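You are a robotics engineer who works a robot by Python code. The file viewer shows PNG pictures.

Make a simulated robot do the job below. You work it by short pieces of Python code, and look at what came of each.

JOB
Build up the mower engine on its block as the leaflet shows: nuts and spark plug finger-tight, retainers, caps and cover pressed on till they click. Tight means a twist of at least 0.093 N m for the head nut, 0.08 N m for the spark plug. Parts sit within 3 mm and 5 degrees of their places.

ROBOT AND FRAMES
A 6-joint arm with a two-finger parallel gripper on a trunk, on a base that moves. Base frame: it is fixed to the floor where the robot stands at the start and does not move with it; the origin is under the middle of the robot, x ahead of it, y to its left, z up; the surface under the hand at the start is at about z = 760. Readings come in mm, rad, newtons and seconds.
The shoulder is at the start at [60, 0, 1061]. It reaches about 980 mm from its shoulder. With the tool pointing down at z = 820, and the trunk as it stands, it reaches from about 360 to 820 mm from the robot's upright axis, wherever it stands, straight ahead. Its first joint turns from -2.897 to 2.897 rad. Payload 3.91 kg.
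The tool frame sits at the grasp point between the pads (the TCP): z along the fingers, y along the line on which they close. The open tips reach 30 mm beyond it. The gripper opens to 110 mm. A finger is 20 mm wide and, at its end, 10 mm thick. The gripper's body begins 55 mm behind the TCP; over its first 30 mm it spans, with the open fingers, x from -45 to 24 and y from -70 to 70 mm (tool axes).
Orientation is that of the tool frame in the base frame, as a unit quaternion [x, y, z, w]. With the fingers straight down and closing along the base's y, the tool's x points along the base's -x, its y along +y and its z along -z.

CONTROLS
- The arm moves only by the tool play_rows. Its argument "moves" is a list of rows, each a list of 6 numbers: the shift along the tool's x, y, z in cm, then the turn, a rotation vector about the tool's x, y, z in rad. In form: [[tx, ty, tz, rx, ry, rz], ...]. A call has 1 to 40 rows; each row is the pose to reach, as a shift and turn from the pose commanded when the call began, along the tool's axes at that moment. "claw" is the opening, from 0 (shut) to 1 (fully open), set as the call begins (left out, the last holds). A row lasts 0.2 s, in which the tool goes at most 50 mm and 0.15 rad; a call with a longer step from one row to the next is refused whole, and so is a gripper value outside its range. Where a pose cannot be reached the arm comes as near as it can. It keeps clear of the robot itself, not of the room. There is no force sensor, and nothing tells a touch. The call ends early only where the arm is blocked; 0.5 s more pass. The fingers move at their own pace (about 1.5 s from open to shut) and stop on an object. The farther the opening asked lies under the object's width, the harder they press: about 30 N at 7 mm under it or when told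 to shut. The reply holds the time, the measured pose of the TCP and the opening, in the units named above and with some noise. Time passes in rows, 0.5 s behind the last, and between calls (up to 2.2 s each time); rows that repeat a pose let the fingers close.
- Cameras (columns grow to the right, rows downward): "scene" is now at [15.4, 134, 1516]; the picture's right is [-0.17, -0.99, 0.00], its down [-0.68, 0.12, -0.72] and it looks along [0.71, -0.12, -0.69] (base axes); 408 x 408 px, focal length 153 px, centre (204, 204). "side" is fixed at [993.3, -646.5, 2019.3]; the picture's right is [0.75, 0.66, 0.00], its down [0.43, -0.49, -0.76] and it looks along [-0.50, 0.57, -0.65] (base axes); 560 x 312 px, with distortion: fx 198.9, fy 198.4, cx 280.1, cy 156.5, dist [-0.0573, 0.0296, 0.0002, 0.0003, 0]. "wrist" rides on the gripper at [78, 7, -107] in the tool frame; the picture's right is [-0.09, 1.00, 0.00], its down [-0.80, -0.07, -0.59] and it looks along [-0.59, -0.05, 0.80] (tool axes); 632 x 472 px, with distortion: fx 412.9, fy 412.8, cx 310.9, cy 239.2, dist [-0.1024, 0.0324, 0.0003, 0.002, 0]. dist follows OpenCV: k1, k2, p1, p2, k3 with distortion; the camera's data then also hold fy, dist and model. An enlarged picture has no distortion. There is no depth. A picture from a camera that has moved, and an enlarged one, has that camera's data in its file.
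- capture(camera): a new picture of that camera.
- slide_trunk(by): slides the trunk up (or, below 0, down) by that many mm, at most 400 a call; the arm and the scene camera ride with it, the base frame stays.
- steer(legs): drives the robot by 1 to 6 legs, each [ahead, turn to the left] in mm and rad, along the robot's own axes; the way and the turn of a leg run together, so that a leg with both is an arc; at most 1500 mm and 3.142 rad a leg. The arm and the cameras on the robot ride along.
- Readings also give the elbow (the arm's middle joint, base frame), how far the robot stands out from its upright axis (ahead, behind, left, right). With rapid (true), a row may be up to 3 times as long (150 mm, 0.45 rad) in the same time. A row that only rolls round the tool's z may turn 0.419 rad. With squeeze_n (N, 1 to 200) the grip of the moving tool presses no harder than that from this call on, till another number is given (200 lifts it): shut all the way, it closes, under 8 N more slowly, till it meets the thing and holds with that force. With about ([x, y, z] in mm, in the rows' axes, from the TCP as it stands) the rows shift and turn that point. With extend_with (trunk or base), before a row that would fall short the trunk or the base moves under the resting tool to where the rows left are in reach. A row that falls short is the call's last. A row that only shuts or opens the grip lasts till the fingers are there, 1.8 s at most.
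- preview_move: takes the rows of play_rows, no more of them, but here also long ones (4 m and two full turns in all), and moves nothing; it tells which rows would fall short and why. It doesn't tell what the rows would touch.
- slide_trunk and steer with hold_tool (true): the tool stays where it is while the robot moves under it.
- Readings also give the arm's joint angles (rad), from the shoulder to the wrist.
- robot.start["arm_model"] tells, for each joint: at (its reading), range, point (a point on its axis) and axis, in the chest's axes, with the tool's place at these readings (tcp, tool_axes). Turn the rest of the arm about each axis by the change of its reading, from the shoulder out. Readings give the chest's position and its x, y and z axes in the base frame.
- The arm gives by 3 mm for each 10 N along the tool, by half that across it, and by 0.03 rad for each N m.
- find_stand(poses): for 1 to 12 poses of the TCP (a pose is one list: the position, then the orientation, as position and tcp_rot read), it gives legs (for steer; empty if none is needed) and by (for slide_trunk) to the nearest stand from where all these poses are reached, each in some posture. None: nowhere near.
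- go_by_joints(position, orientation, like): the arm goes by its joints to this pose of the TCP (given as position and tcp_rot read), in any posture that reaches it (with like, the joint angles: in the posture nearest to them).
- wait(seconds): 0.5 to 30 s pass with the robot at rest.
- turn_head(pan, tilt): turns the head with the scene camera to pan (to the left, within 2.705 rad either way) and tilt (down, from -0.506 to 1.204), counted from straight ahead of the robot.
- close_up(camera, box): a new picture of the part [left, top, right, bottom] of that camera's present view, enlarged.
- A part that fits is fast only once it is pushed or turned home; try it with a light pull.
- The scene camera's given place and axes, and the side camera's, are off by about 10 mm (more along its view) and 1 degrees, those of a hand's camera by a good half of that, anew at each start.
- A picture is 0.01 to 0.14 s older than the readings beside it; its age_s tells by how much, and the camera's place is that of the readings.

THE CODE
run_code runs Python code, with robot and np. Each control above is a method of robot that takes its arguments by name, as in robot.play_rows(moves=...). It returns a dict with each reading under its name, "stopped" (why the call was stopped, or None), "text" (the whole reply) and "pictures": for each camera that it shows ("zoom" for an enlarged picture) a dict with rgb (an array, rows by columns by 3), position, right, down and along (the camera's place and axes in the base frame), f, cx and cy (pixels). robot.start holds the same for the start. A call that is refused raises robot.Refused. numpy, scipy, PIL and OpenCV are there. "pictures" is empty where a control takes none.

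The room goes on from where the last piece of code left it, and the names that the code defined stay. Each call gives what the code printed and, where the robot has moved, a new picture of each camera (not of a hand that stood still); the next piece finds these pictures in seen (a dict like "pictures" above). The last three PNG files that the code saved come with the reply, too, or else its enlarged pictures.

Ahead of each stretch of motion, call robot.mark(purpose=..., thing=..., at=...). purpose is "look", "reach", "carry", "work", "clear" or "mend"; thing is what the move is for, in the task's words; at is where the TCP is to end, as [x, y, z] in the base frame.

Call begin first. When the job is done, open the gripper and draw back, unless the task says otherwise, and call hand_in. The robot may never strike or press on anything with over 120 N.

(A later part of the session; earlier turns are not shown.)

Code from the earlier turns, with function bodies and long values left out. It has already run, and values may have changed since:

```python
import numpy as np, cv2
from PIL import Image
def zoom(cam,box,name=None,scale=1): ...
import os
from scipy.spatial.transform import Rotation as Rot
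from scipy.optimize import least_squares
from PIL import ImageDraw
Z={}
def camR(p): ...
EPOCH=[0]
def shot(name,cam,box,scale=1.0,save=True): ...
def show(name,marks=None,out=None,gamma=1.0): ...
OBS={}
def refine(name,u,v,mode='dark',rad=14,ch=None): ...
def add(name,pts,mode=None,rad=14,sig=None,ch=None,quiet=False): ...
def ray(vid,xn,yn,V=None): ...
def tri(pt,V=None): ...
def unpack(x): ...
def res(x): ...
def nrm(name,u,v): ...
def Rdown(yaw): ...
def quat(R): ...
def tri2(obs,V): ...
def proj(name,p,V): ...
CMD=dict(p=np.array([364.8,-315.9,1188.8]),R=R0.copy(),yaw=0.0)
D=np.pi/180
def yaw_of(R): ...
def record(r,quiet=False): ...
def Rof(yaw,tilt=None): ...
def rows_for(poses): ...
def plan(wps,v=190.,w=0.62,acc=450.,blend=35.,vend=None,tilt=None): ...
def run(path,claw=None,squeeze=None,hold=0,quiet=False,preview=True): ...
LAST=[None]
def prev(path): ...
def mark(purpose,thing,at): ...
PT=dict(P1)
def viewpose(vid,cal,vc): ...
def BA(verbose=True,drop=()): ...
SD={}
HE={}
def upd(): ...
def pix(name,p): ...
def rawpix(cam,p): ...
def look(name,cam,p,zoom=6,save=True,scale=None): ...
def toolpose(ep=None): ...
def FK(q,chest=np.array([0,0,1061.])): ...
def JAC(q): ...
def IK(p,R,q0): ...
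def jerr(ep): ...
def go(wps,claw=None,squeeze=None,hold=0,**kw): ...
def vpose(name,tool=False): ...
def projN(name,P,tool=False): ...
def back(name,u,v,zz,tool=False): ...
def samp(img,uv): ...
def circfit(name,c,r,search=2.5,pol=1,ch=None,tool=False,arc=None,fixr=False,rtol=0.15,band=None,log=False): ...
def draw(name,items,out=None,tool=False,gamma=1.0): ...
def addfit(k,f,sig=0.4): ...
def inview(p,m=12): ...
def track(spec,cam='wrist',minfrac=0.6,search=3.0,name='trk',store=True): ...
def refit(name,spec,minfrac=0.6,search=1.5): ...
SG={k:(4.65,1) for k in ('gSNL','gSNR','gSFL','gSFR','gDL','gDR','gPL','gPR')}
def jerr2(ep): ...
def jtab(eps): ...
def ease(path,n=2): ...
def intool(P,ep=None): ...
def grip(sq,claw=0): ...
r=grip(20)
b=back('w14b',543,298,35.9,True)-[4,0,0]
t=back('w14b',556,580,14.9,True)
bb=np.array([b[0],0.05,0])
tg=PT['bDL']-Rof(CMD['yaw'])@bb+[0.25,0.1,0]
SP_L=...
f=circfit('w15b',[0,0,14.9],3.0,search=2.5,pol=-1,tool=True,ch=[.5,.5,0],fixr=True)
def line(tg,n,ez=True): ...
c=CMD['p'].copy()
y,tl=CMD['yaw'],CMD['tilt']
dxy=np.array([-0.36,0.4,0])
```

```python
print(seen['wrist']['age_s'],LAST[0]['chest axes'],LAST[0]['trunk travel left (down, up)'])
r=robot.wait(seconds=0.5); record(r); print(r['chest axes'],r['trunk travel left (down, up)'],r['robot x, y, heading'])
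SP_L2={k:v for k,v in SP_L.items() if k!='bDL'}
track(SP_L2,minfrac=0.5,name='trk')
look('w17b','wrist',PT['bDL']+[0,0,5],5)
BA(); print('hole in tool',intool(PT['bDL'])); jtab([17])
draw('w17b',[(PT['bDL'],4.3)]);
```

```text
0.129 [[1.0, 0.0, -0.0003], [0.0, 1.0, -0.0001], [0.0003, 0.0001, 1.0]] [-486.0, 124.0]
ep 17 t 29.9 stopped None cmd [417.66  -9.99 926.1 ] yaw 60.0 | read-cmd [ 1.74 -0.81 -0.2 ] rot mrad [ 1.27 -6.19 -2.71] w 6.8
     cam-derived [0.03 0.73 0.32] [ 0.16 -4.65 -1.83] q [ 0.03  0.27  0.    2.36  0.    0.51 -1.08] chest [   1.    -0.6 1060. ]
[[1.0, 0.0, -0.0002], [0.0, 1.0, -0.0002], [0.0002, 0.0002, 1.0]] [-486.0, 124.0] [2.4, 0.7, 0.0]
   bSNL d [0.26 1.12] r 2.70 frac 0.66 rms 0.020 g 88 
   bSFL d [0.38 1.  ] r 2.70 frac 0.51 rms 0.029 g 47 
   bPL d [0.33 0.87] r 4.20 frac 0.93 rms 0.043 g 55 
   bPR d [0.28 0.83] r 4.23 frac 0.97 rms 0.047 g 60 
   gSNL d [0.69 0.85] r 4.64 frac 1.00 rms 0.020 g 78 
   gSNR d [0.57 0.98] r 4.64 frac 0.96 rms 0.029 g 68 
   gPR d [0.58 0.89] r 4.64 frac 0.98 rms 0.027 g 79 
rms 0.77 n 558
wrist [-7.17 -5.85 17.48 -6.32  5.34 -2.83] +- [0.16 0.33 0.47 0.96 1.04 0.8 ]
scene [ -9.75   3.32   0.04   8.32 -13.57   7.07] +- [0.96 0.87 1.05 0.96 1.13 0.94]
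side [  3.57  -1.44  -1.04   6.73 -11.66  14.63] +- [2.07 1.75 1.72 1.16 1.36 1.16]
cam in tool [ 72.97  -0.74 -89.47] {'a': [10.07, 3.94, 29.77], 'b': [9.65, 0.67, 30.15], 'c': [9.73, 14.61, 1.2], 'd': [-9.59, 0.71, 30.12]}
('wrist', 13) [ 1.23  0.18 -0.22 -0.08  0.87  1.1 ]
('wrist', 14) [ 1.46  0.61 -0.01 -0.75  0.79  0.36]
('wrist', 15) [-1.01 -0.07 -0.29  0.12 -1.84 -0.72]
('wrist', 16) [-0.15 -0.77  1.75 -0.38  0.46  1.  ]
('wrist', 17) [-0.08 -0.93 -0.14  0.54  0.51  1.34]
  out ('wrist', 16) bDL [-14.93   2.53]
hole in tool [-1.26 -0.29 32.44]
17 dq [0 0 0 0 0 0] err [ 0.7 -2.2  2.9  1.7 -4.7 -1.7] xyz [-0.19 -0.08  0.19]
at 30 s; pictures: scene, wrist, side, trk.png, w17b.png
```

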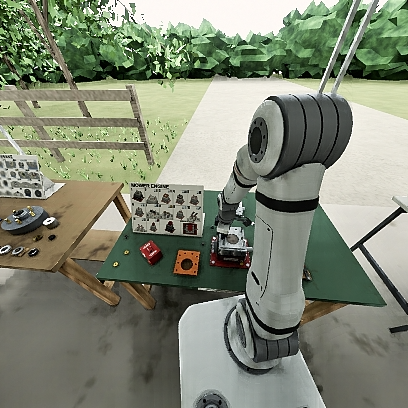

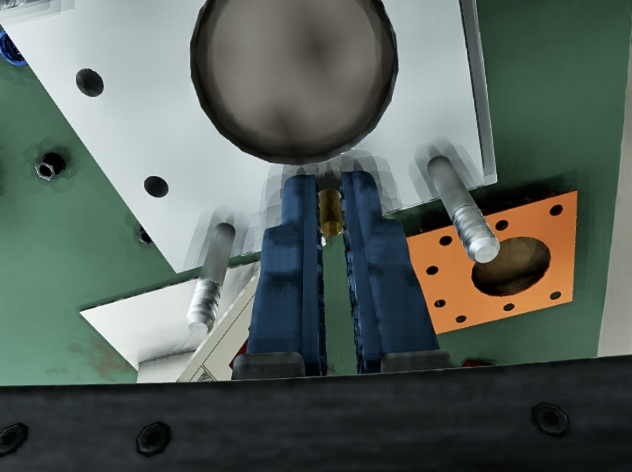

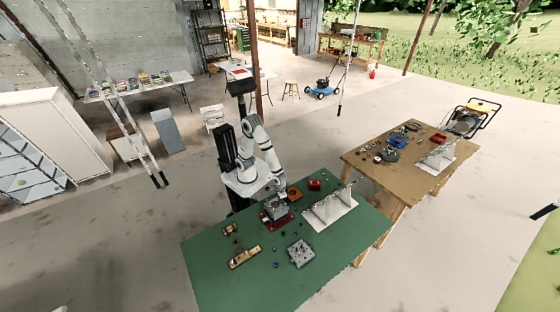

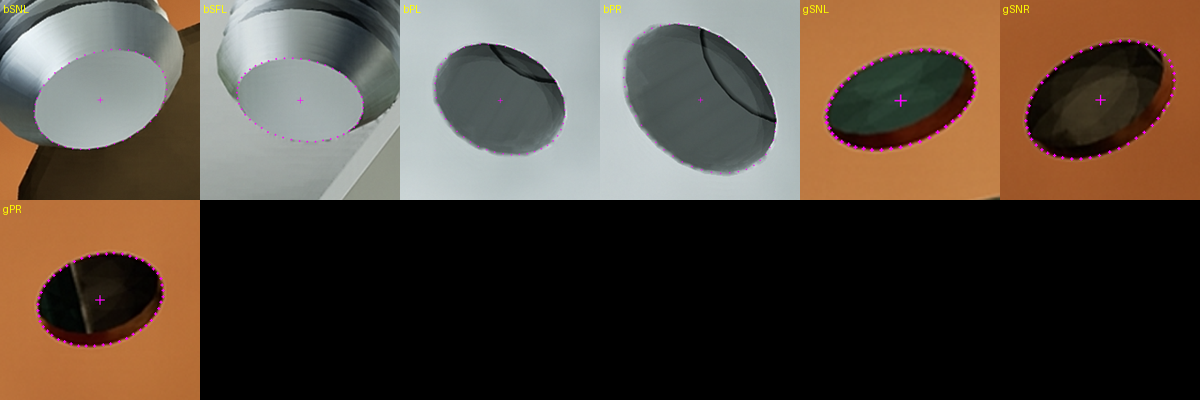

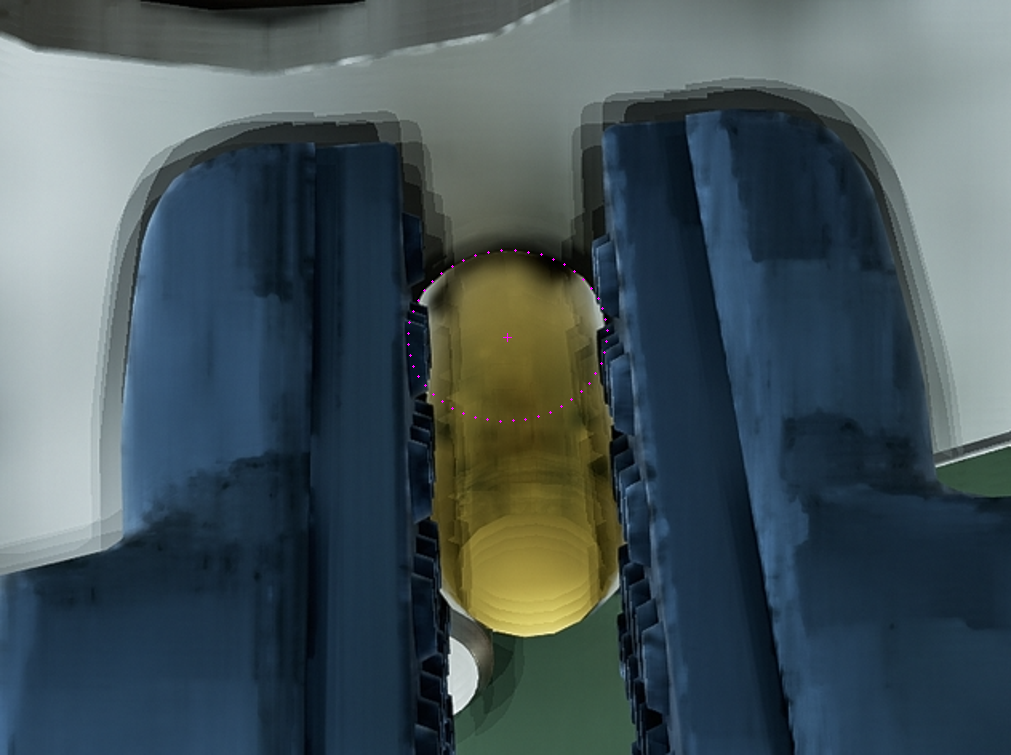

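```python
del OBS[(('wrist',16),'bDL')]
c=CMD['p'].copy(); y,tl=CMD['yaw'],CMD['tilt']
mark('clear','second dowel',c)
run([(c+[0,0,-0.8],y,tl),(c+[0,0,-0.8],y,tl)],claw=20)
track(SP_L2,minfrac=0.5,name=None)
look('w18b','wrist',PT['bDL']+[0,0,5],5)
BA(False)
for hh in (12,14,16):
    f=circfit('w18b',PT['bDL']+[0,0,hh],3.0,search=2,pol=-1,ch=[.5,.5,0],fixr=True); print(hh,f['c']-PT['bDL'],f['frac'])
draw('w18b',[(PT['bDL'],4.3),(PT['bDL']+[0,0,12],3)]);
```

```text
ep 18 t 30.8 stopped None cmd [417.66  -9.99 925.3 ] yaw 60.0 | read-cmd [-0.76  0.49 -1.2 ] rot mrad [ 1.27 -6.19 -2.71] w 20.0
     cam-derived [-0.41  1.66 -0.29] [ 0.48 -1.73  0.2 ] q [ 0.03  0.27  0.    2.36  0.    0.5  -1.07] chest [   0.9   -0.7 1060.1]
   bSNL d [0.84 1.8 ] r 2.70 frac 0.69 rms 0.014 g 98 
   bSFL d [0.87 1.63] r 2.70 frac 0.49 rms 0.038 g 65 REJECT
   bPL d [0.76 1.58] r 4.20 frac 0.94 rms 0.046 g 62 
   bPR d [0.79 1.58] r 4.21 frac 0.98 rms 0.047 g 55 
   gSNL d [0.31 1.74] r 4.65 frac 1.00 rms 0.021 g 77 
   gSNR d [0.34 1.73] r 4.65 frac 0.94 rms 0.028 g 70 
   gPR d [-3.17  1.21] r 5.35 frac 0.17 rms 0.057 g 9 REJECT
12 [ 0.21 -0.03 12.  ] 0.8166666666666667
14 [-0.49 -1.29 14.  ] 0.55
16 [-1.05 -2.46 16.  ] 0.375
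at 31 s; pictures: scene, wrist, side, w18b.png
```

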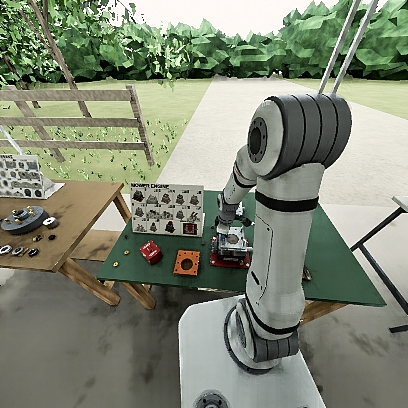

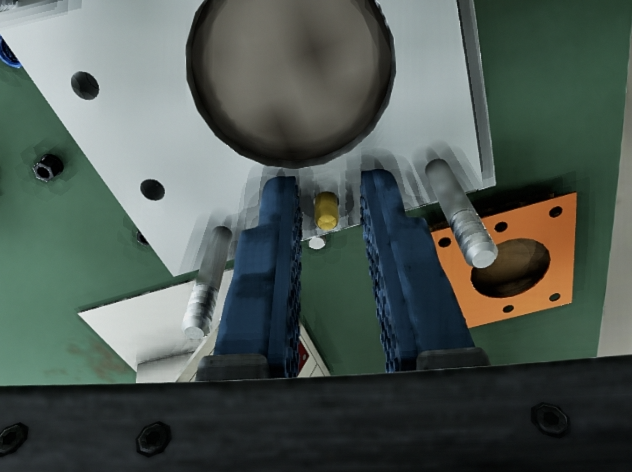

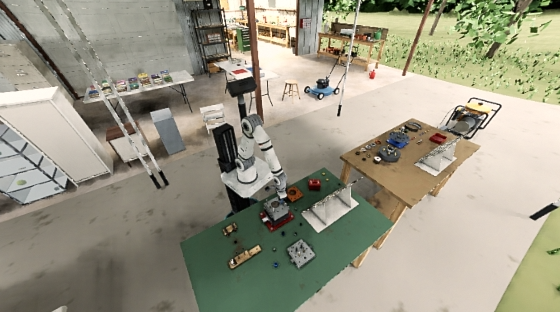

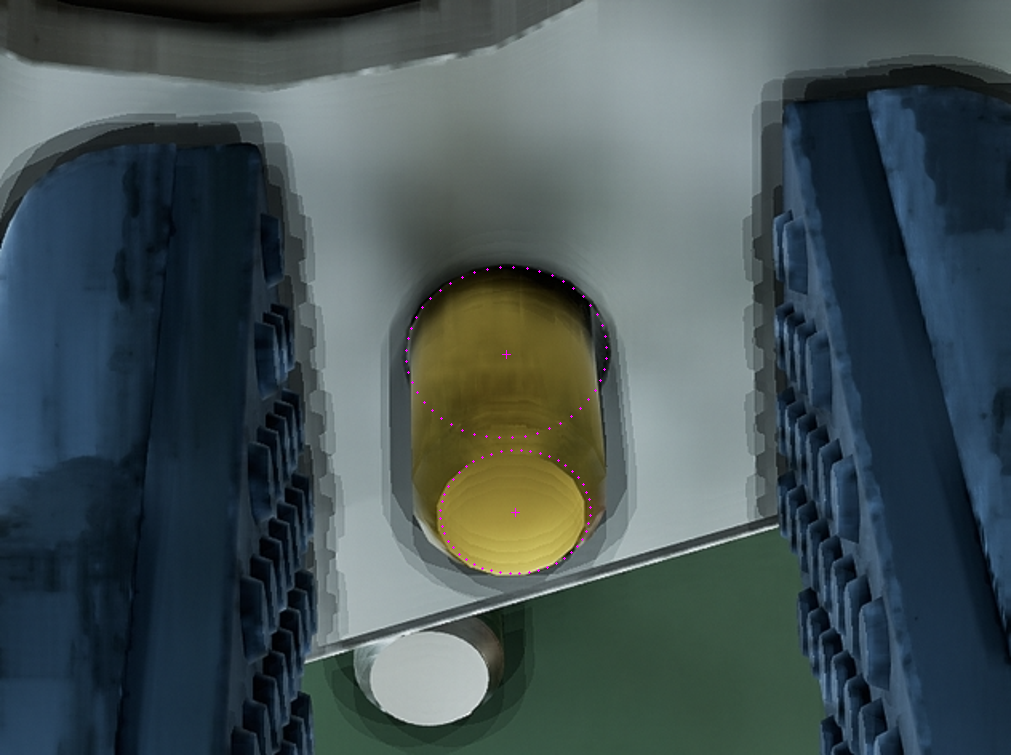

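```python
gc=(PT['gDL']+PT['gDR'])/2
look('w18g','wrist',gc,3); show('w18g',gamma=0.6)
look('s18g','scene',gc,6); show('s18g',gamma=0.6)
BO=(PT['bDL']+PT['bDR'])/2; BV=(PT['bDL']-PT['bDR']); BV[2]=0; BV/=np.linalg.norm(BV); BU=np.cross(BV,[0,0,1])
print('block',BO,np.degrees(np.arctan2(BU[1],BU[0])))
def loc(P,O,U): 
    V=np.cross([0,0,1],U); d=np.array(P)-O; return np.array([d@U,d@V,d[2]])
for k in sorted(PT):
    if k[0]=='b' and k in SD: print(k,loc(PT[k],BO,BU))
GV=PT['gDL']-PT['gDR']; GV[2]=0; GV/=np.linalg.norm(GV); GU=np.cross(GV,[0,0,1]); print('gasket',gc,np.degrees(np.arctan2(GU[1],GU[0])))
for k in sorted(PT):
    if k[0]=='g': print(k,loc(PT[k],gc,GU))
f=circfit('w18g',gc-2*GU,31,search=3,pol=1,rtol=0.08,ch=[1,0,0]); print(loc(f['c'],gc,GU),f['r'],f['frac'])
f=circfit('w8',BO-2*BU,30,search=3,pol=1,rtol=0.08); print(loc(f['c'],BO,BU),f['r'],f['frac'])
shot('w18','wrist',[150,0,450,220],1.6)
f=circfit('w18',BO-2*BU,30,search=3,pol=1,rtol=0.08); print(loc(f['c'],BO,BU),f['r'],f['frac'])
draw('w18',[f,(f['c']-[0,0,6],f['r'])]);
```

```text
block [407.31 -51.36 893.86] -14.913356813032108
bCFL [67.9  56.09 -0.07]
bCFR [ 67.57 -55.9    0.01]
bCNR [-51.84 -55.86  -0.02]
bDL [-0.   43.97 -0.02]
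bDR [ -0.   -43.97   0.02]
bPL [53.95 18.97  0.01]
bPR [ 53.99 -18.97  -0.07]
bSFL [40.03 44.04 45.97]
bSFR [ 39.97 -43.89  45.92]
bSNL [-38.02  44.02  45.96]
bSNR [-37.98 -43.97  45.95]
boltFL [  74.87   86.33 -122.16]
boltFR [  74.94  -85.89 -122.16]
boltNR [ -67.14  -85.66 -122.14]
gasket [375.79 179.8  782.27] -14.902764260613466
gCFL [67.85 56.08 -0.  ]
gCFR [ 68.02 -56.6   -0.01]
gCNL [-51.81  56.    -0.01]
gCNR [-52.07 -56.21  -0.01]
gDL [-0.   44.03 -0.  ]
gDR [ -0.   -44.03   0.  ]
gPL [54.01 19.03 -0.01]
gPR [ 54.01 -19.03   0.03]
gSFL [40.01 44.07 -0.02]
gSFR [ 39.99 -44.02  -0.04]
gSNL [-38.03  44.05  -0.03]
gSNR [-38.02 -44.08   0.02]
[-4.03 -0.06  0.  ] 30.174556390948094 0.8166666666666667
[-4.03 -0.11  0.  ] 29.648497252978434 0.4166666666666667
[-3.98  0.02  0.  ] 29.694517248789484 0.5666666666666667
at 31 s; pictures: w18g.png, s18g.png, w18.png
```

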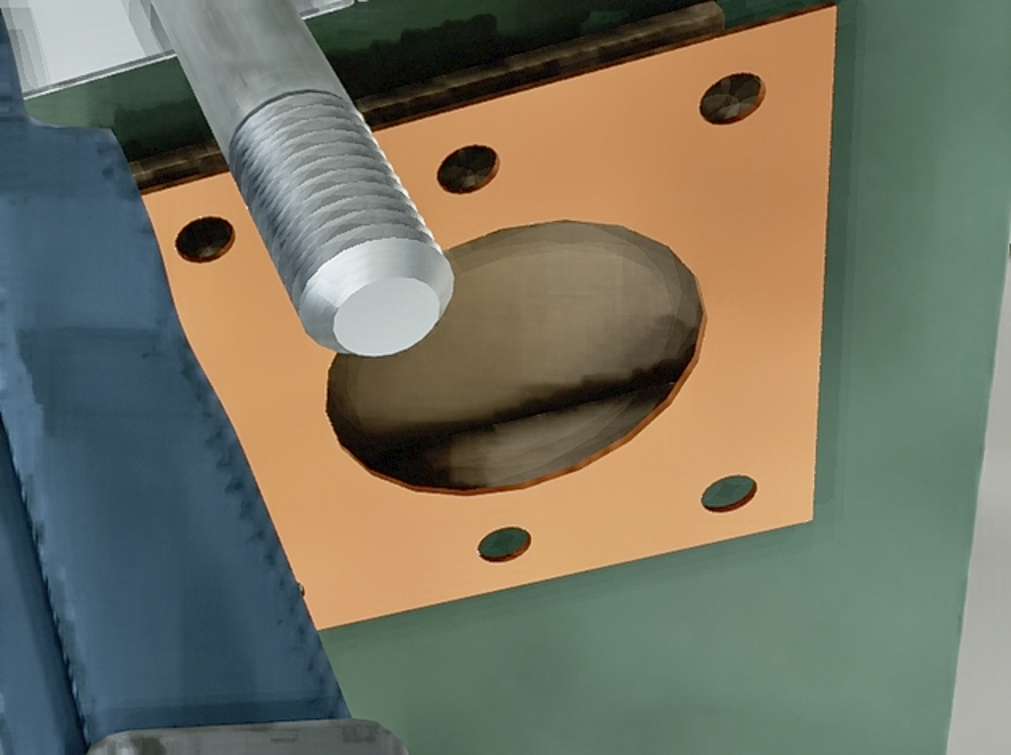

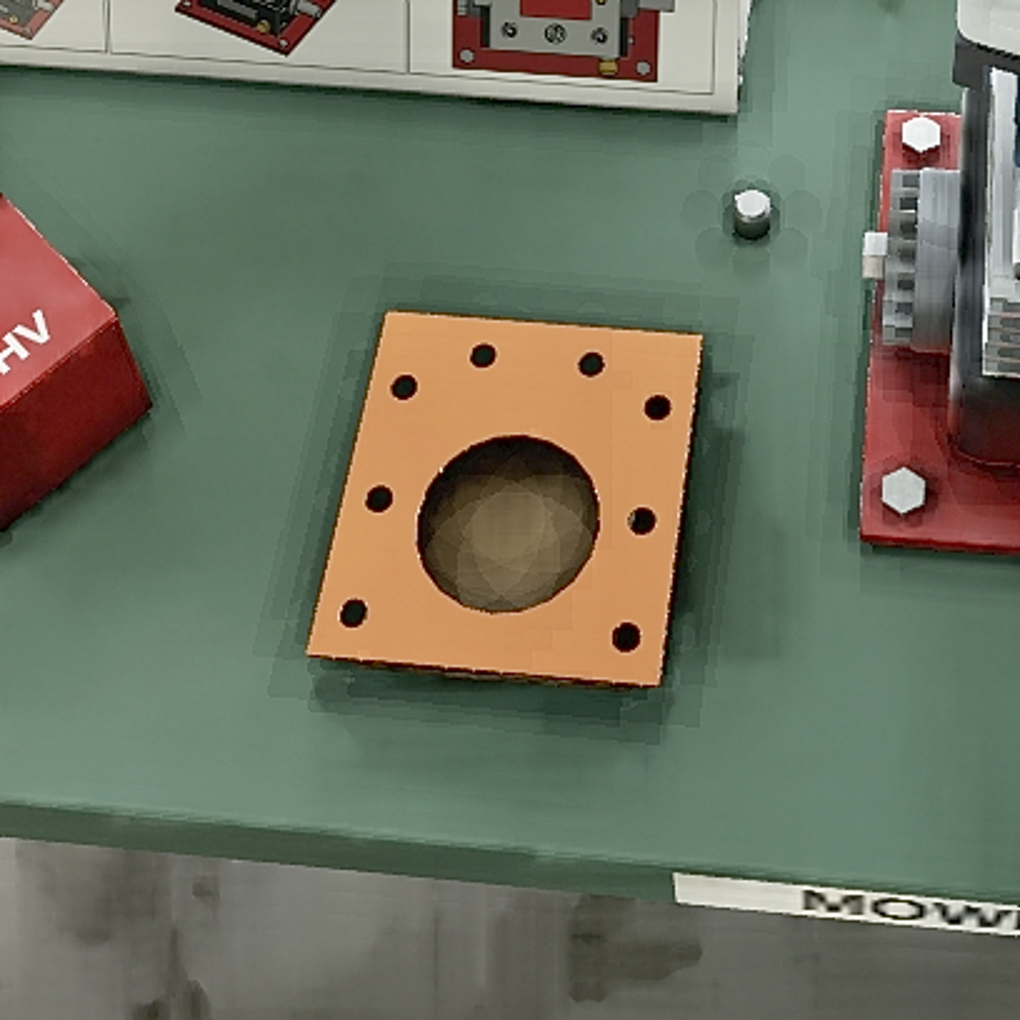

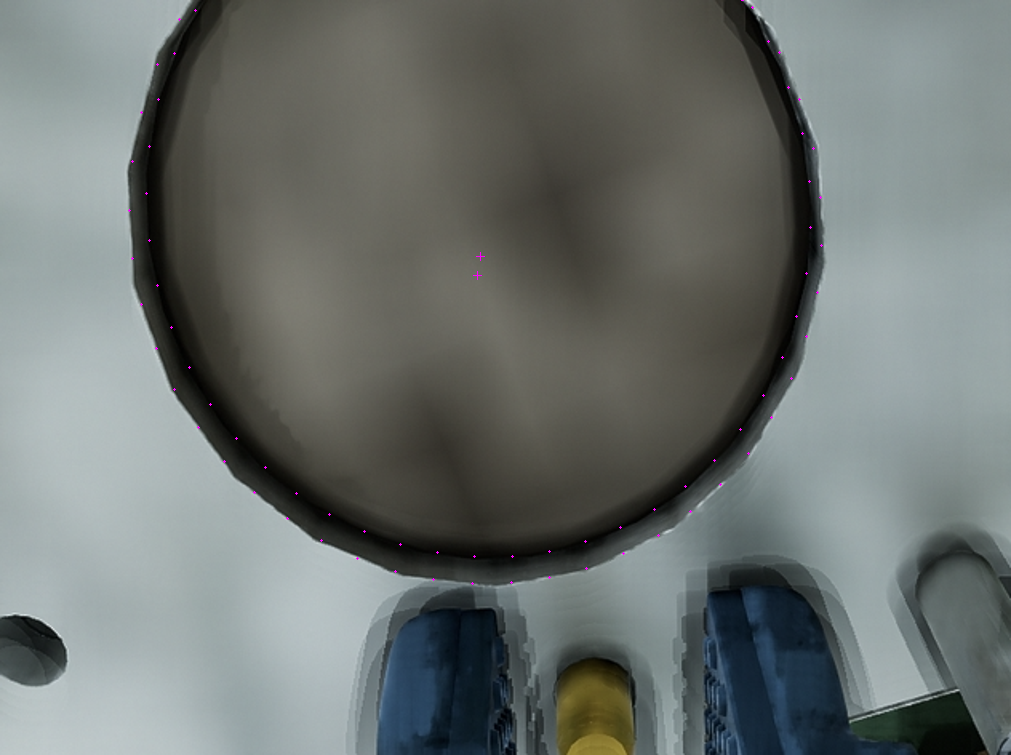

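```python
YB=np.arctan2(BU[1],BU[0])
tg=gc+46.4*GU; tg[2]=806.0; c=CMD['p'].copy()
mark('reach','gasket',tg)
yg=np.arctan2(GU[1],GU[0])+90*D
pa1=plan([([c[0],c[1],995],None),([tg[0],tg[1]-25,995],yg),([tg[0],tg[1],900],yg),(tg,yg)],blend=[12,35,30],acc=250)
pa=ease(pa1,3)
print(np.array([np.r_[p,y/D] for p,y,_ in pa])); print(prev(pa))
```

```text
[[417.66  -9.99 929.8   60.  ]
 [417.66  -9.99 943.29  60.  ]
 [417.66  -9.99 965.78  60.  ]
 [417.82  -1.69 993.3   60.82]
 [418.51  34.17 995.    64.36]
 [419.21  70.21 995.    67.92]
 [419.91 106.16 993.26  71.43]
 [420.48 139.36 980.39  74.37]
 [420.63 155.02 948.81  75.1 ]
 [420.63 163.1  913.69  75.1 ]
 [420.63 167.66 877.97  75.1 ]
 [420.63 167.87 846.48  75.1 ]
 [420.63 167.87 823.99  75.1 ]
 [420.63 167.87 811.9   75.1 ]
 [420.63 167.87 807.4   75.1 ]
 [420.63 167.87 806.18  75.1 ]
 [420.63 167.87 806.01  75.1 ]
 [420.63 167.87 806.    75.1 ]]
every row is in reach
at 31 s; pictures: scene, wrist, side
```

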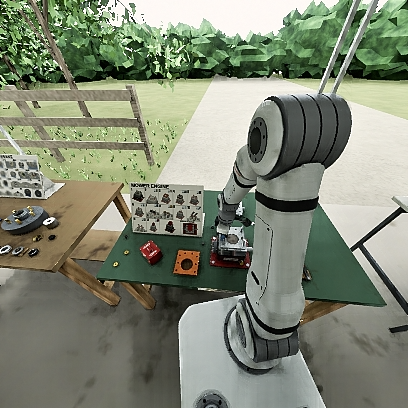

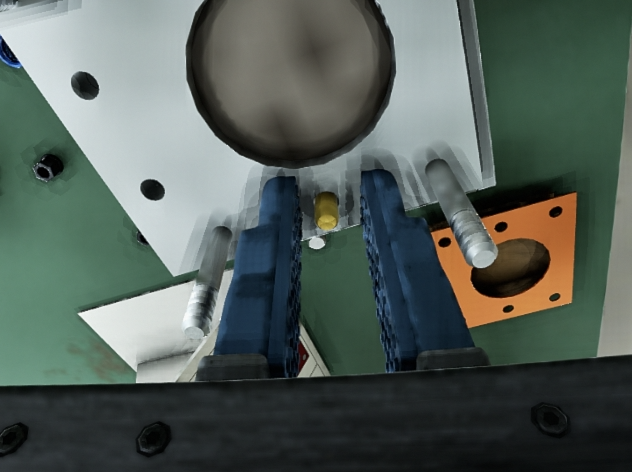

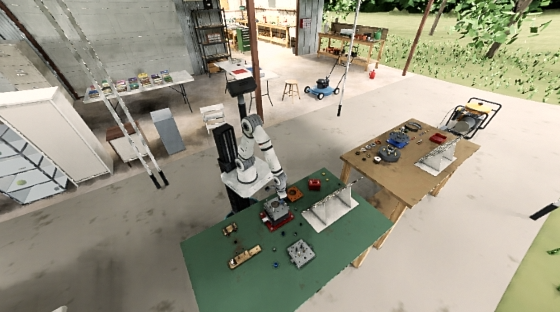

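```python
pa=plan([([c[0],c[1],995],None),([tg[0],tg[1]-40,995],yg),([tg[0],tg[1],920],yg)],blend=[12,35],acc=300)
run(ease(pa,1))
o=track(SG,name=None); shot('w19','wrist',[0,0,632,472],1.6)
BA(False); jtab([19])
gc=(PT['gDL']+PT['gDR'])/2; tg=gc+46.4*GU; tg[2]=gc[2]+23.8; print(tg)
run(ease(plan([(tg+[0,0,40],None),(tg,None)],v=120,acc=200),3),claw=59)
o=track(SG,name=None); BA(False); jtab([20])
shot('w20','wrist',[0,0,632,472],1.6)
for k in SG: print(k,intool(PT[k]))
```

```text
ep 19 t 33.7 stopped None cmd [420.63 167.87 920.  ] yaw 75.1 | read-cmd [-0.63  1.43  0.2 ] rot mrad [ 0.85 -4.39 -0.89] w 20.0
     cam-derived [-3.32  1.52 -0.54] [-0.33 -3.25  0.97] q [-0.44  0.35  0.    2.25 -0.    0.53 -0.87] chest [   0.8   -0.7 1060.1]
   gSNL d [-0.95  0.39] r 4.65 frac 0.97 rms 0.024 g 65 
   gSFL d [-0.94  0.58] r 4.65 frac 0.95 rms 0.025 g 71 
   gDL d [-0.99  0.51] r 4.65 frac 0.98 rms 0.024 g 66 
   gPL d [-0.9   0.62] r 4.65 frac 1.00 rms 0.028 g 68 
   gPR d [-0.77  0.65] r 4.64 frac 0.93 rms 0.040 g 61 
19 dq [-464   80 -115    0   35  200] err [-6.3 -3.3  7.9 -3.7 -7.7 10.5] xyz [-2.67  1.07 -0.47]
[420.45 168.01 805.96]
ep 20 t 36.0 stopped None cmd [420.45 168.01 805.96] yaw 75.1 | read-cmd [0.05 0.29 0.34] rot mrad [-1.59 -1.22 -0.89] w 58.7
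     cam-derived [ 0.57 -0.75  0.11] [ 0.08 -2.32 -1.87] q [-0.43  0.64  0.    2.25 -0.    0.25 -0.87] chest [   0.9   -0.7 1060.1]
   gSNL d [ 0.51 -0.46] r 4.66 frac 0.65 rms 0.026 g 46 
   gSFL d [ 0.49 -0.5 ] r 4.67 frac 1.00 rms 0.021 g 62 
   gSFR d [ 0.45 -0.68] r 4.50 frac 0.86 rms 0.052 g 43 
   gDL d [ 0.75 -0.48] r 4.44 frac 0.35 rms 0.051 g 58 REJECT
   gDR d [ 0.47 -0.45] r 4.66 frac 0.91 rms 0.025 g 44 
   gPL d [ 0.49 -0.5 ] r 4.67 frac 1.00 rms 0.021 g 72 
   gPR d [ 0.47 -0.5 ] r 4.66 frac 0.88 rms 0.033 g 34 
20 dq [  -1  282    6    0 -288    1] err [ 0.5 -0.7  1.2 -3.5 -2.5  4.3] xyz [ 0.17 -0.33  0.12]
gSNL [-44.07  84.66  23.71]
gSNR [44.04 84.52 23.62]
gSFL [-44.24   6.63  23.89]
gSFR [44.01  6.47 23.75]
gDL [-44.14  46.66  23.78]
gDR [43.87 46.51 23.77]
gPL [-19.24  -7.41  23.89]
gPR [18.77 -7.47 23.88]
at 36 s; pictures: scene, wrist, side, w19.png, w20.png
```

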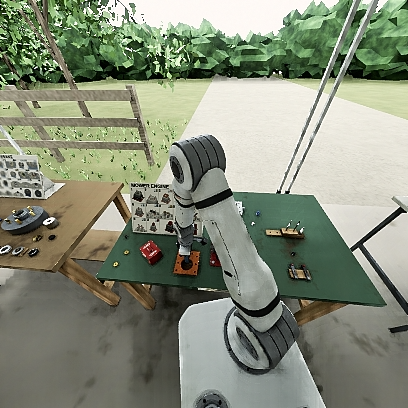

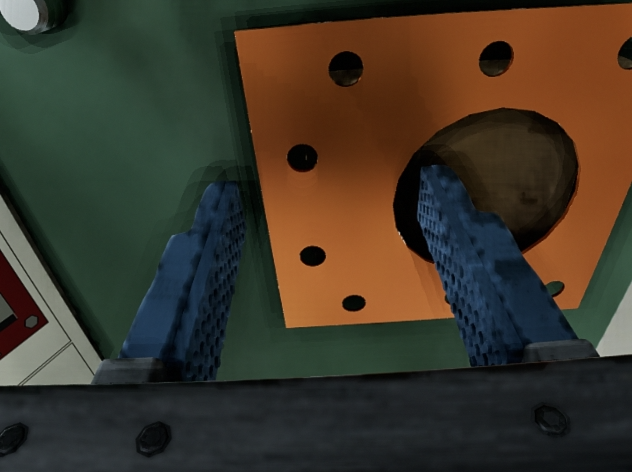

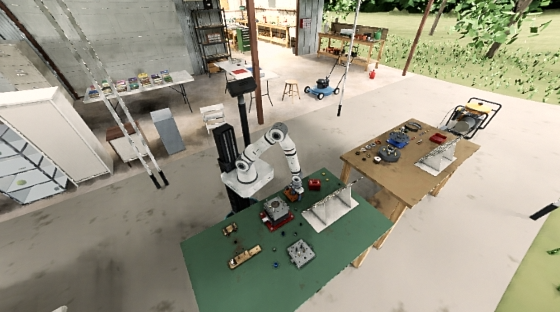

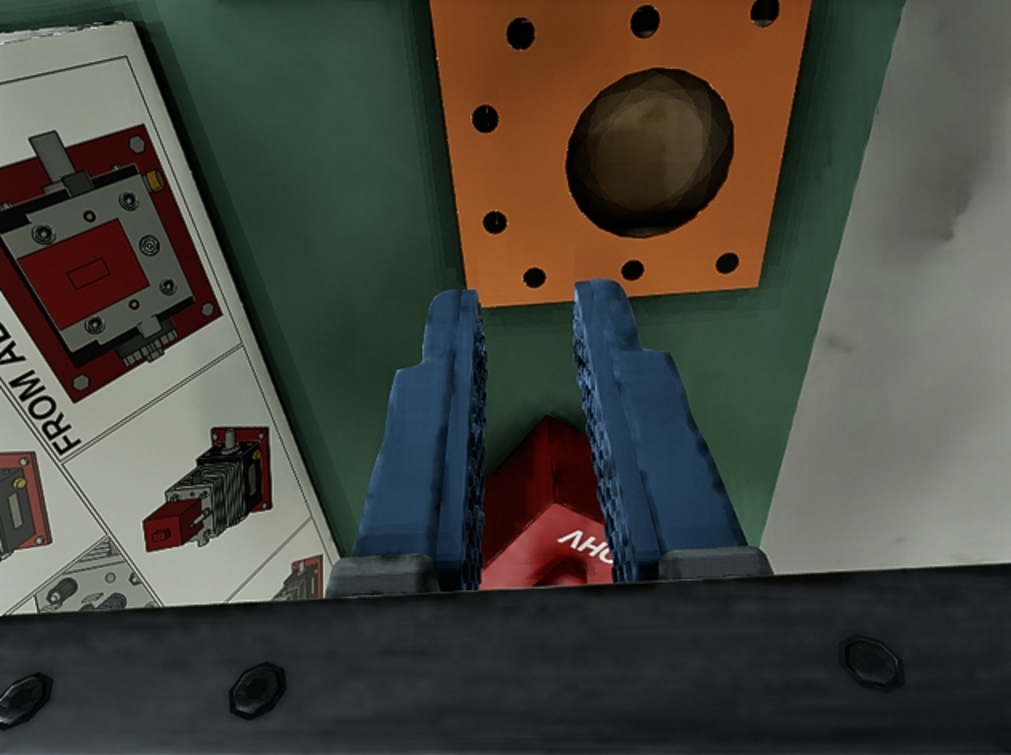

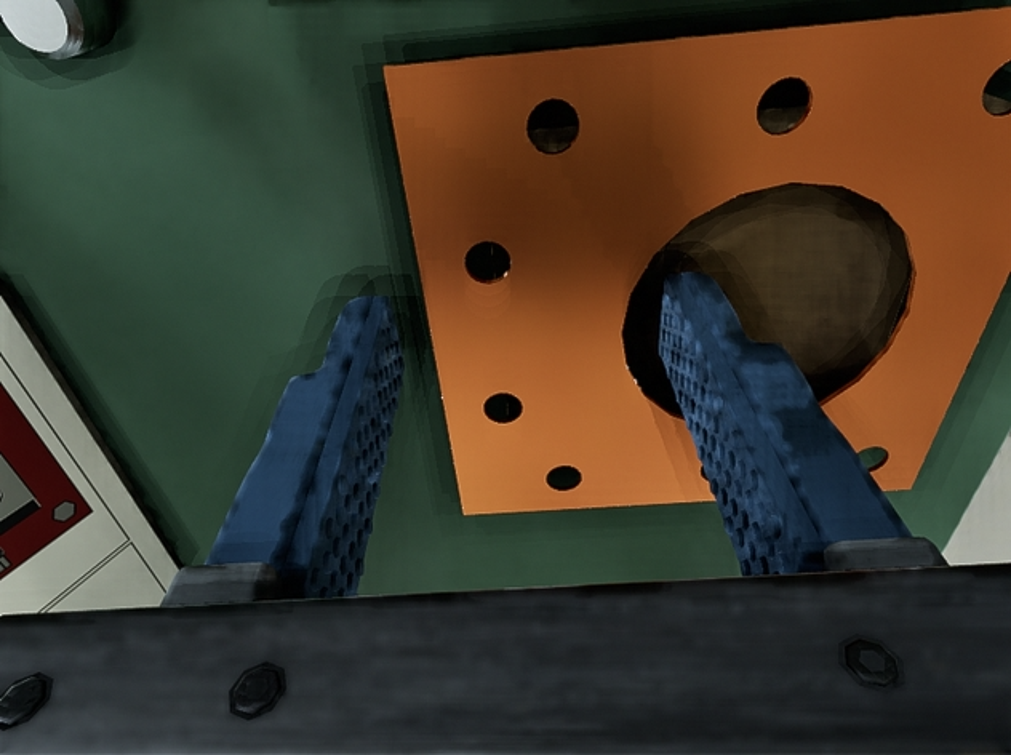

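```python
look('s20r','scene',[320,-400,790],6)
r=grip(20)
assert 38<r['width']<47
GM={'SNL':(-38,44),'SNR':(-38,-44),'SFL':(40,44),'SFR':(40,-44),'DL':(0,44),'DR':(0,-44),'PL':(54,19),'PR':(54,-19)}
def lookT(name,pt,zoom,save=False):
    q=HE['R'].T@(np.array(pt,float)-HE['t']); x,y=q[:2]/q[2]; c=robot.start['pictures']['wrist']
    k1,k2,p1,p2,k3=c['dist']; r2=x*x+y*y; f=1+k1*r2+k2*r2*r2
    u,v=x*f*c['f']+c['cx'],y*f*c['fy']+c['cy']
    W,H=632,472; w,h=W/zoom,H/zoom; l=min(max(u-w/2,0),W-w); t=min(max(v-h/2,0),H-h)
    shot(name,'wrist',[l,t,l+w,t+h],1.6,save); return u,v
def fitheld(model,pose,search=2.5,minfrac=0.6,name='held',prior=(3,40)):
    """model {k:(xyz in part,r,pol,kw)}; pose=(t,R) part in tool frame. returns refined pose"""
    t,R=pose; obs=[]; tiles=[]
    for k,(m,r,pol,kw) in model.items():
        p=t+R@np.array(m,float); nm=f'h{EPOCH[0]}_{k}'
        q=HE['R'].T@(p-HE['t'])
        if abs(q[0]/q[2])>0.78 or not -0.58<q[1]/q[2]<0.33: continue
        lookT(nm,p,float(np.clip(0.36*np.linalg.norm(q)/(r+search),1.5,6)))
        f=circfit(nm,p,r,search=search,pol=pol,tool=True,**kw)
        good=f is not None and f['frac']>=minfrac
        if good:
            q=HE['R'].T@(f['c']-HE['t']); obs.append((k,np.array(m,float),q[:2]/q[2]))
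        im=draw(nm,[f],out='tmp_',gamma=0.7); cc=f['c'] if f else p; u,v=projN(nm,cc,True)*1.6
        hw=max(30,1.7*r*Z[nm]['f']*1.6/np.linalg.norm(cc-HE['t']))
        tl=im.crop((int(u-hw),int(v-hw),int(u+hw),int(v+hw))).resize((200,200),Image.BICUBIC); ImageDraw.Draw(tl).text((3,3),k+('' if good else ' X')+(' %.2f %.2f'%(f['r'],f['frac']) if f else ''),fill=(255,255,0)); tiles.append(tl)
    os.remove('tmp_.png')
    if name:
        n=min(6,len(tiles)); M=Image.new('RGB',(200*n,200*((len(tiles)+n-1)//n)))
        for i,tl in enumerate(tiles): M.paste(tl,(200*(i%n),200*(i//n)))
        M.save(name+'.png')
    def rs(x):
        R2=Rot.from_rotvec(x[3:]/1000).as_matrix()@R; out=[]
        for k,m,o in obs:
            q=HE['R'].T@(t+x[:3]+R2@m-HE['t']); out+=list((q[:2]/q[2]-o)/4e-4)
        return np.r_[out,x[:3]/prior[0],x[3:]/prior[1]]
    s=least_squares(rs,np.zeros(6),loss='soft_l1'); sd=np.sqrt(np.diag(np.linalg.inv(s.jac.T@s.jac)))
    print('held:',[o[0] for o in obs],'dx',s.x,'sd',sd,'res',np.round(s.fun[:-6],1))
    return t+s.x[:3],Rot.from_rotvec(s.x[3:]/1000).as_matrix()@R
Rg0=np.array([[0,-1,0],[-1,0,0],[0,0,-1.]])  # part axes (u,v,z) in the tool frame
Gmodel={k:((u,v,0),4.66,1,dict(ch=[1,0,0])) for k,(u,v) in GM.items()}
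GP=fitheld(Gmodel,(np.array([0,46.5,23.8]),Rg0),name=None)
BO=(PT['bDL']+PT['bDR'])/2; RB=np.array([BU,BV,[0,0,1]]).T
yb=YB+90*D
tg=BO+46.4*BU; tg[2]=975; c=CMD['p'].copy()
mark('carry','gasket',[tg[0],tg[1],925])
pa=ease(plan([([c[0],c[1],1000],None),([tg[0],tg[1],1000],yb),(tg,yb)],blend=[40,12],v=160,acc=250),3)
run(pa)
GP=fitheld(Gmodel,GP)
shot('w22','wrist',[0,0,632,472],1.6)
```

```text
ep 21 t 37.4 stopped None cmd [420.45 168.01 805.96] yaw 75.1 | read-cmd [0.35 0.39 0.14] rot mrad [-1.59 -1.22 -0.89] w 41.3
     cam-derived [ 0.86 -0.74 -0.08] [ 0.19 -2.33 -1.75] q [-0.43  0.64  0.    2.25 -0.    0.25 -0.87] chest [   0.8   -0.8 1060.1]
held: ['SNL', 'SFL', 'SFR', 'DR', 'PL', 'PR'] dx [ 0.17  0.66 -0.57 -1.84  0.2  -1.6 ] sd [0.05 0.03 0.08 1.33 1.5  0.58] res [ 0.2  0.  -0.2  0.   0.9  4.1 -0.1 -0.8 -0.3 -0.2 -0.3 -0.3]
ep 22 t 41.8 stopped None cmd [452.11 -63.29 975.  ] yaw 75.1 | read-cmd [-0.11 -1.81 -1.9 ] rot mrad [-1.95 -4.02 -0.7 ] w 41.3
     cam-derived [-0.67 -1.28 -1.24] [-1.48 -2.62 -0.34] q [ 0.16  0.24  0.    2.21  0.    0.69 -1.48] chest [   0.9   -0.8 1060.1]
held: ['SNL', 'SFL', 'SFR', 'DR', 'PL', 'PR'] dx [-0.06  0.    0.08 -0.34 -0.86  0.13] sd [0.05 0.03 0.08 1.35 1.47 0.54] res [ 0.   0.3 -0.2 -0.2  0.6  0.4 -0.3 -1.3 -0.4 -0.4  0.2  1.2]
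at 42 s; pictures: scene, wrist, side, s20r.png, held.png, w22.png
```

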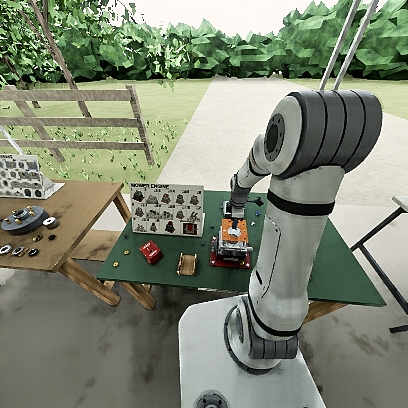

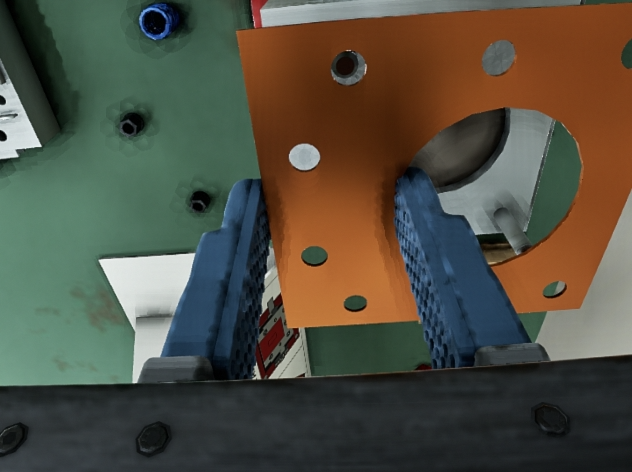

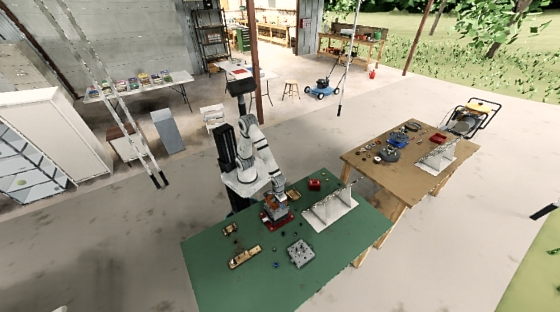

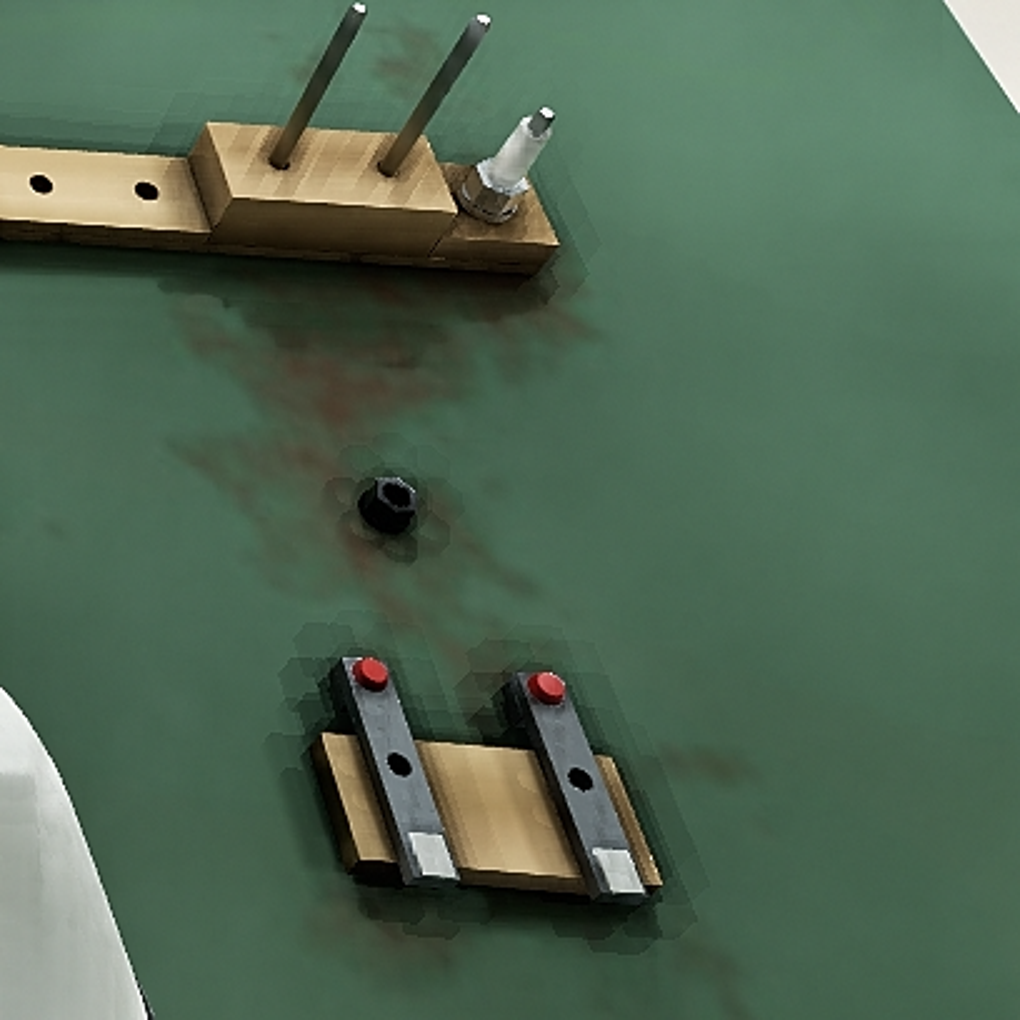

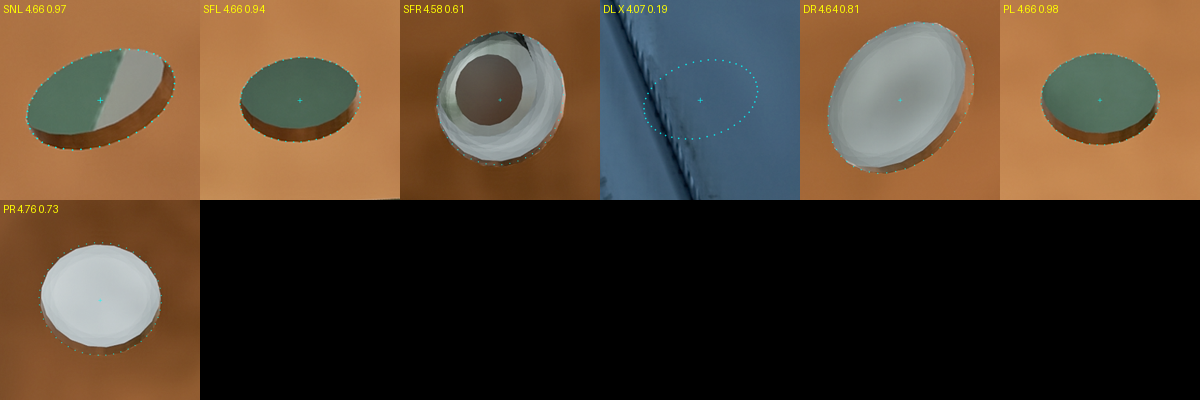

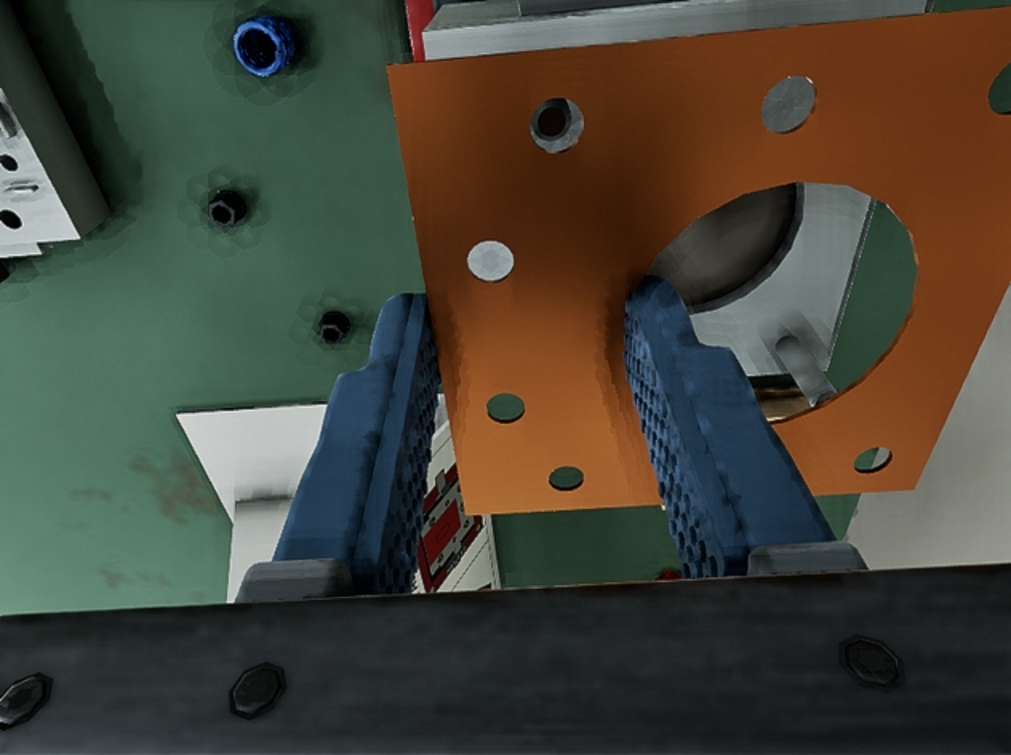

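```python
o=track({'bSFR':(2.7,1,dict(fixr=True,search=2)),'hSFR':(4.75,1),'hPR':(3.66,1),'bDR':(4.27,1,dict(fixr=True))} if False else {'bSFR':(2.7,1,dict(fixr=True,search=2))},name='trk')
BA(False); jtab([22])
p,R=toolpose(); t,Rg=GP; print(t,Rot.from_matrix(Rg@Rg0.T).as_rotvec()*1000)
for k in ('SNL','SNR','SFL','SFR'):
    print(k,(p+R@(t+Rg@np.array([*GM[k],0])))-PT['b'+k])
# commanded pose that puts the gasket's frame on the block's
Rt=RB@Rg.T; yb2=yaw_of(Rt); tg=BO-Rof(yb2)@t; print(tg,yb2/D,CMD['p'],CMD['yaw']/D)
```

```text
bSFR d [-0.63  0.46] r 2.70 frac 1.00 rms 0.034 g 63 
22 dq [ 596 -398  -42    0  440 -596] err [ 3.6  1.6  2.6 -1.9 -7.4 -1.6] xyz [-0.11 -1.68 -1.34]
[ 0.11 47.16 23.31] [-2.18 -0.66 -1.47]
SNL [-0.77 -1.63 10.3 ]
SNR [-0.74 -1.66 10.33]
SFL [-0.81 -1.59 10.37]
SFR [-0.68 -1.69 10.43]
[452.86 -63.45 917.16] 75.00273417673053 [452.11 -63.29 975.  ] 75.08664318696788
at 42 s; pictures: trk.png
```

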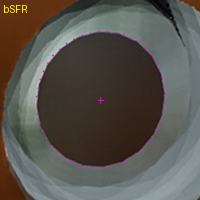

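```python
t1=np.array([tg[0]+0.1,tg[1]+0.7,966.5])
pa=[(p_,yb2,tl) for p_,_,_ in line(t1,5)]
run(pa,hold=1)
o=track({'bSFR':(2.7,1,dict(fixr=True,search=2)),'bSFL':(2.7,0,dict(fixr=True,search=2)),'bSNL':(2.7,0,dict(fixr=True,search=2))},name='trk',minfrac=0.5)
BA(False); jtab([23])
p,R=toolpose()
for k in ('SNL','SNR','SFL','SFR'):
    print(k,(p+R@(t+Rg@np.array([*GM[k],0])))-PT['b'+k])
```

```text
ep 23 t 43.2 stopped None cmd [452.96 -62.75 966.5 ] yaw 75.0 | read-cmd [-1.36  0.15 -1.4 ] rot mrad [-1.96 -4.02  0.76] w 41.3
     cam-derived [-0.69 -0.25 -0.76] [-0.51 -6.48 -0.37] q [ 0.16  0.26  0.    2.22  0.    0.67 -1.47] chest [   0.9   -0.8 1060.1]
   bSFR d [ 0.8  -0.07] r 2.70 frac 0.60 rms 0.020 g 41 
   bSFL d [0.87 0.29] r 2.70 frac 0.60 rms 0.025 g 65 
   bSNL d [0.86 0.09] r 2.70 frac 0.47 rms 0.034 g 54 REJECT
23 dq [ -2  18   5   0 -23   3] err [  0.9  -2.7   8.7   0.5 -12.   -1. ] xyz [-1.41 -0.09 -1.17]
SNL [-1.11  0.57  1.82]
SNR [-1.2   0.59  1.7 ]
SFL [-1.19  0.53  2.1 ]
SFR [-1.19  0.46  2.02]
at 43 s; pictures: scene, wrist, side, trk.png
```

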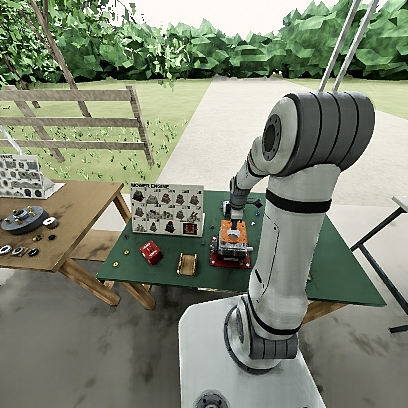

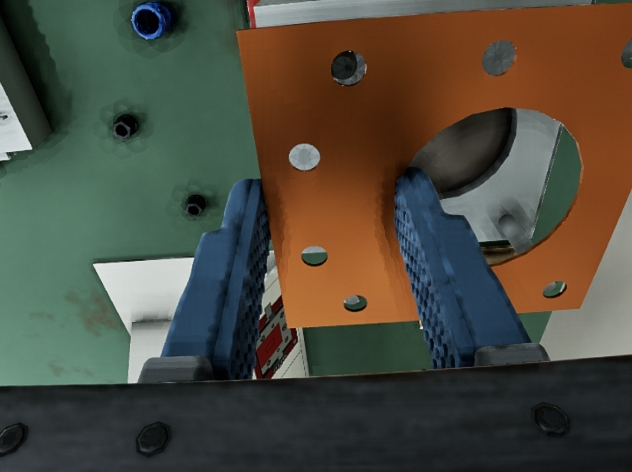

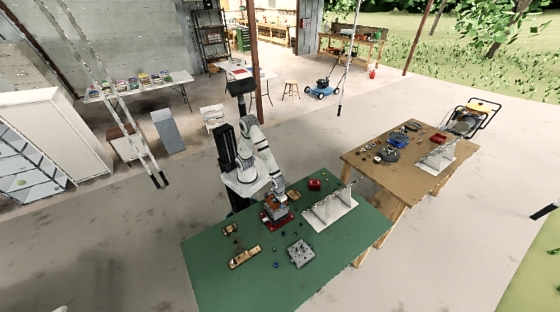

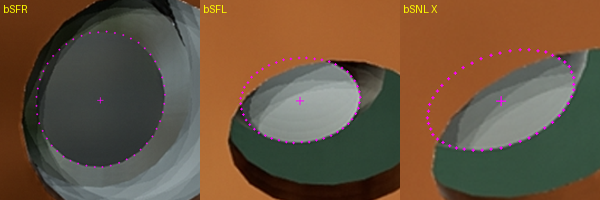

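```python
c=CMD['p'].copy(); y,tl=CMD['yaw'],CMD['tilt']; dxy=np.array([0.6,-0.5,0])
mark('work','gasket',[c[0],c[1],925])
run([(c+dxy+[0,0,dz],y,tl) for dz in (-0.3,-1.2,-2.6,-4.5,-7,-10,-13,-15,-16,-16.2)])
o=track({'bSFR':(2.7,0,dict(fixr=True,search=2)),'bSFL':(2.7,0,dict(fixr=True,search=2)),'bSNL':(2.7,0,dict(fixr=True,search=2))},name='trk',minfrac=0.5)
BA(False); jtab([24])
GP=fitheld({k:Gmodel[k] for k in ('DR','PL','PR')},GP,name=None,prior=(1,10))
shot('w24','wrist',[200,0,632,340],1.6);
```

```text
ep 24 t 45.5 stopped None cmd [453.56 -63.25 950.3 ] yaw 75.0 | read-cmd [ 0.84 -1.05  1.1 ] rot mrad [-1.59 -1.22  0.76] w 41.3
     cam-derived [-0.45 -1.47  0.48] [-0.05 -2.98  0.8 ] q [ 0.16  0.29  0.    2.22  0.    0.62 -1.47] chest [   0.9   -0.8 1060.1]
   bSFR d [-0.22 -0.32] r 2.70 frac 1.00 rms 0.015 g 58 
   bSFL d [-0.2   0.26] r 2.70 frac 0.90 rms 0.011 g 88 
   bSNL d [-0.62  0.39] r 2.70 frac 0.90 rms 0.023 g 36 
24 dq [  1  34  10   0 -44  -1] err [ 2.7 -1.2  2.2  0.  -4.4 -3. ] xyz [-0.21 -1.04 -0.06]
held: ['DR', 'PL', 'PR'] dx [ 0.09 -0.06 -0.3  -6.72 -4.66 -2.79] sd [0.07 0.04 0.31 7.32 3.9  2.02] res [-0.  -0.2 -0.5 -0.2  0.5  0.4]
at 46 s; pictures: scene, wrist, side, trk.png, w24.png
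```

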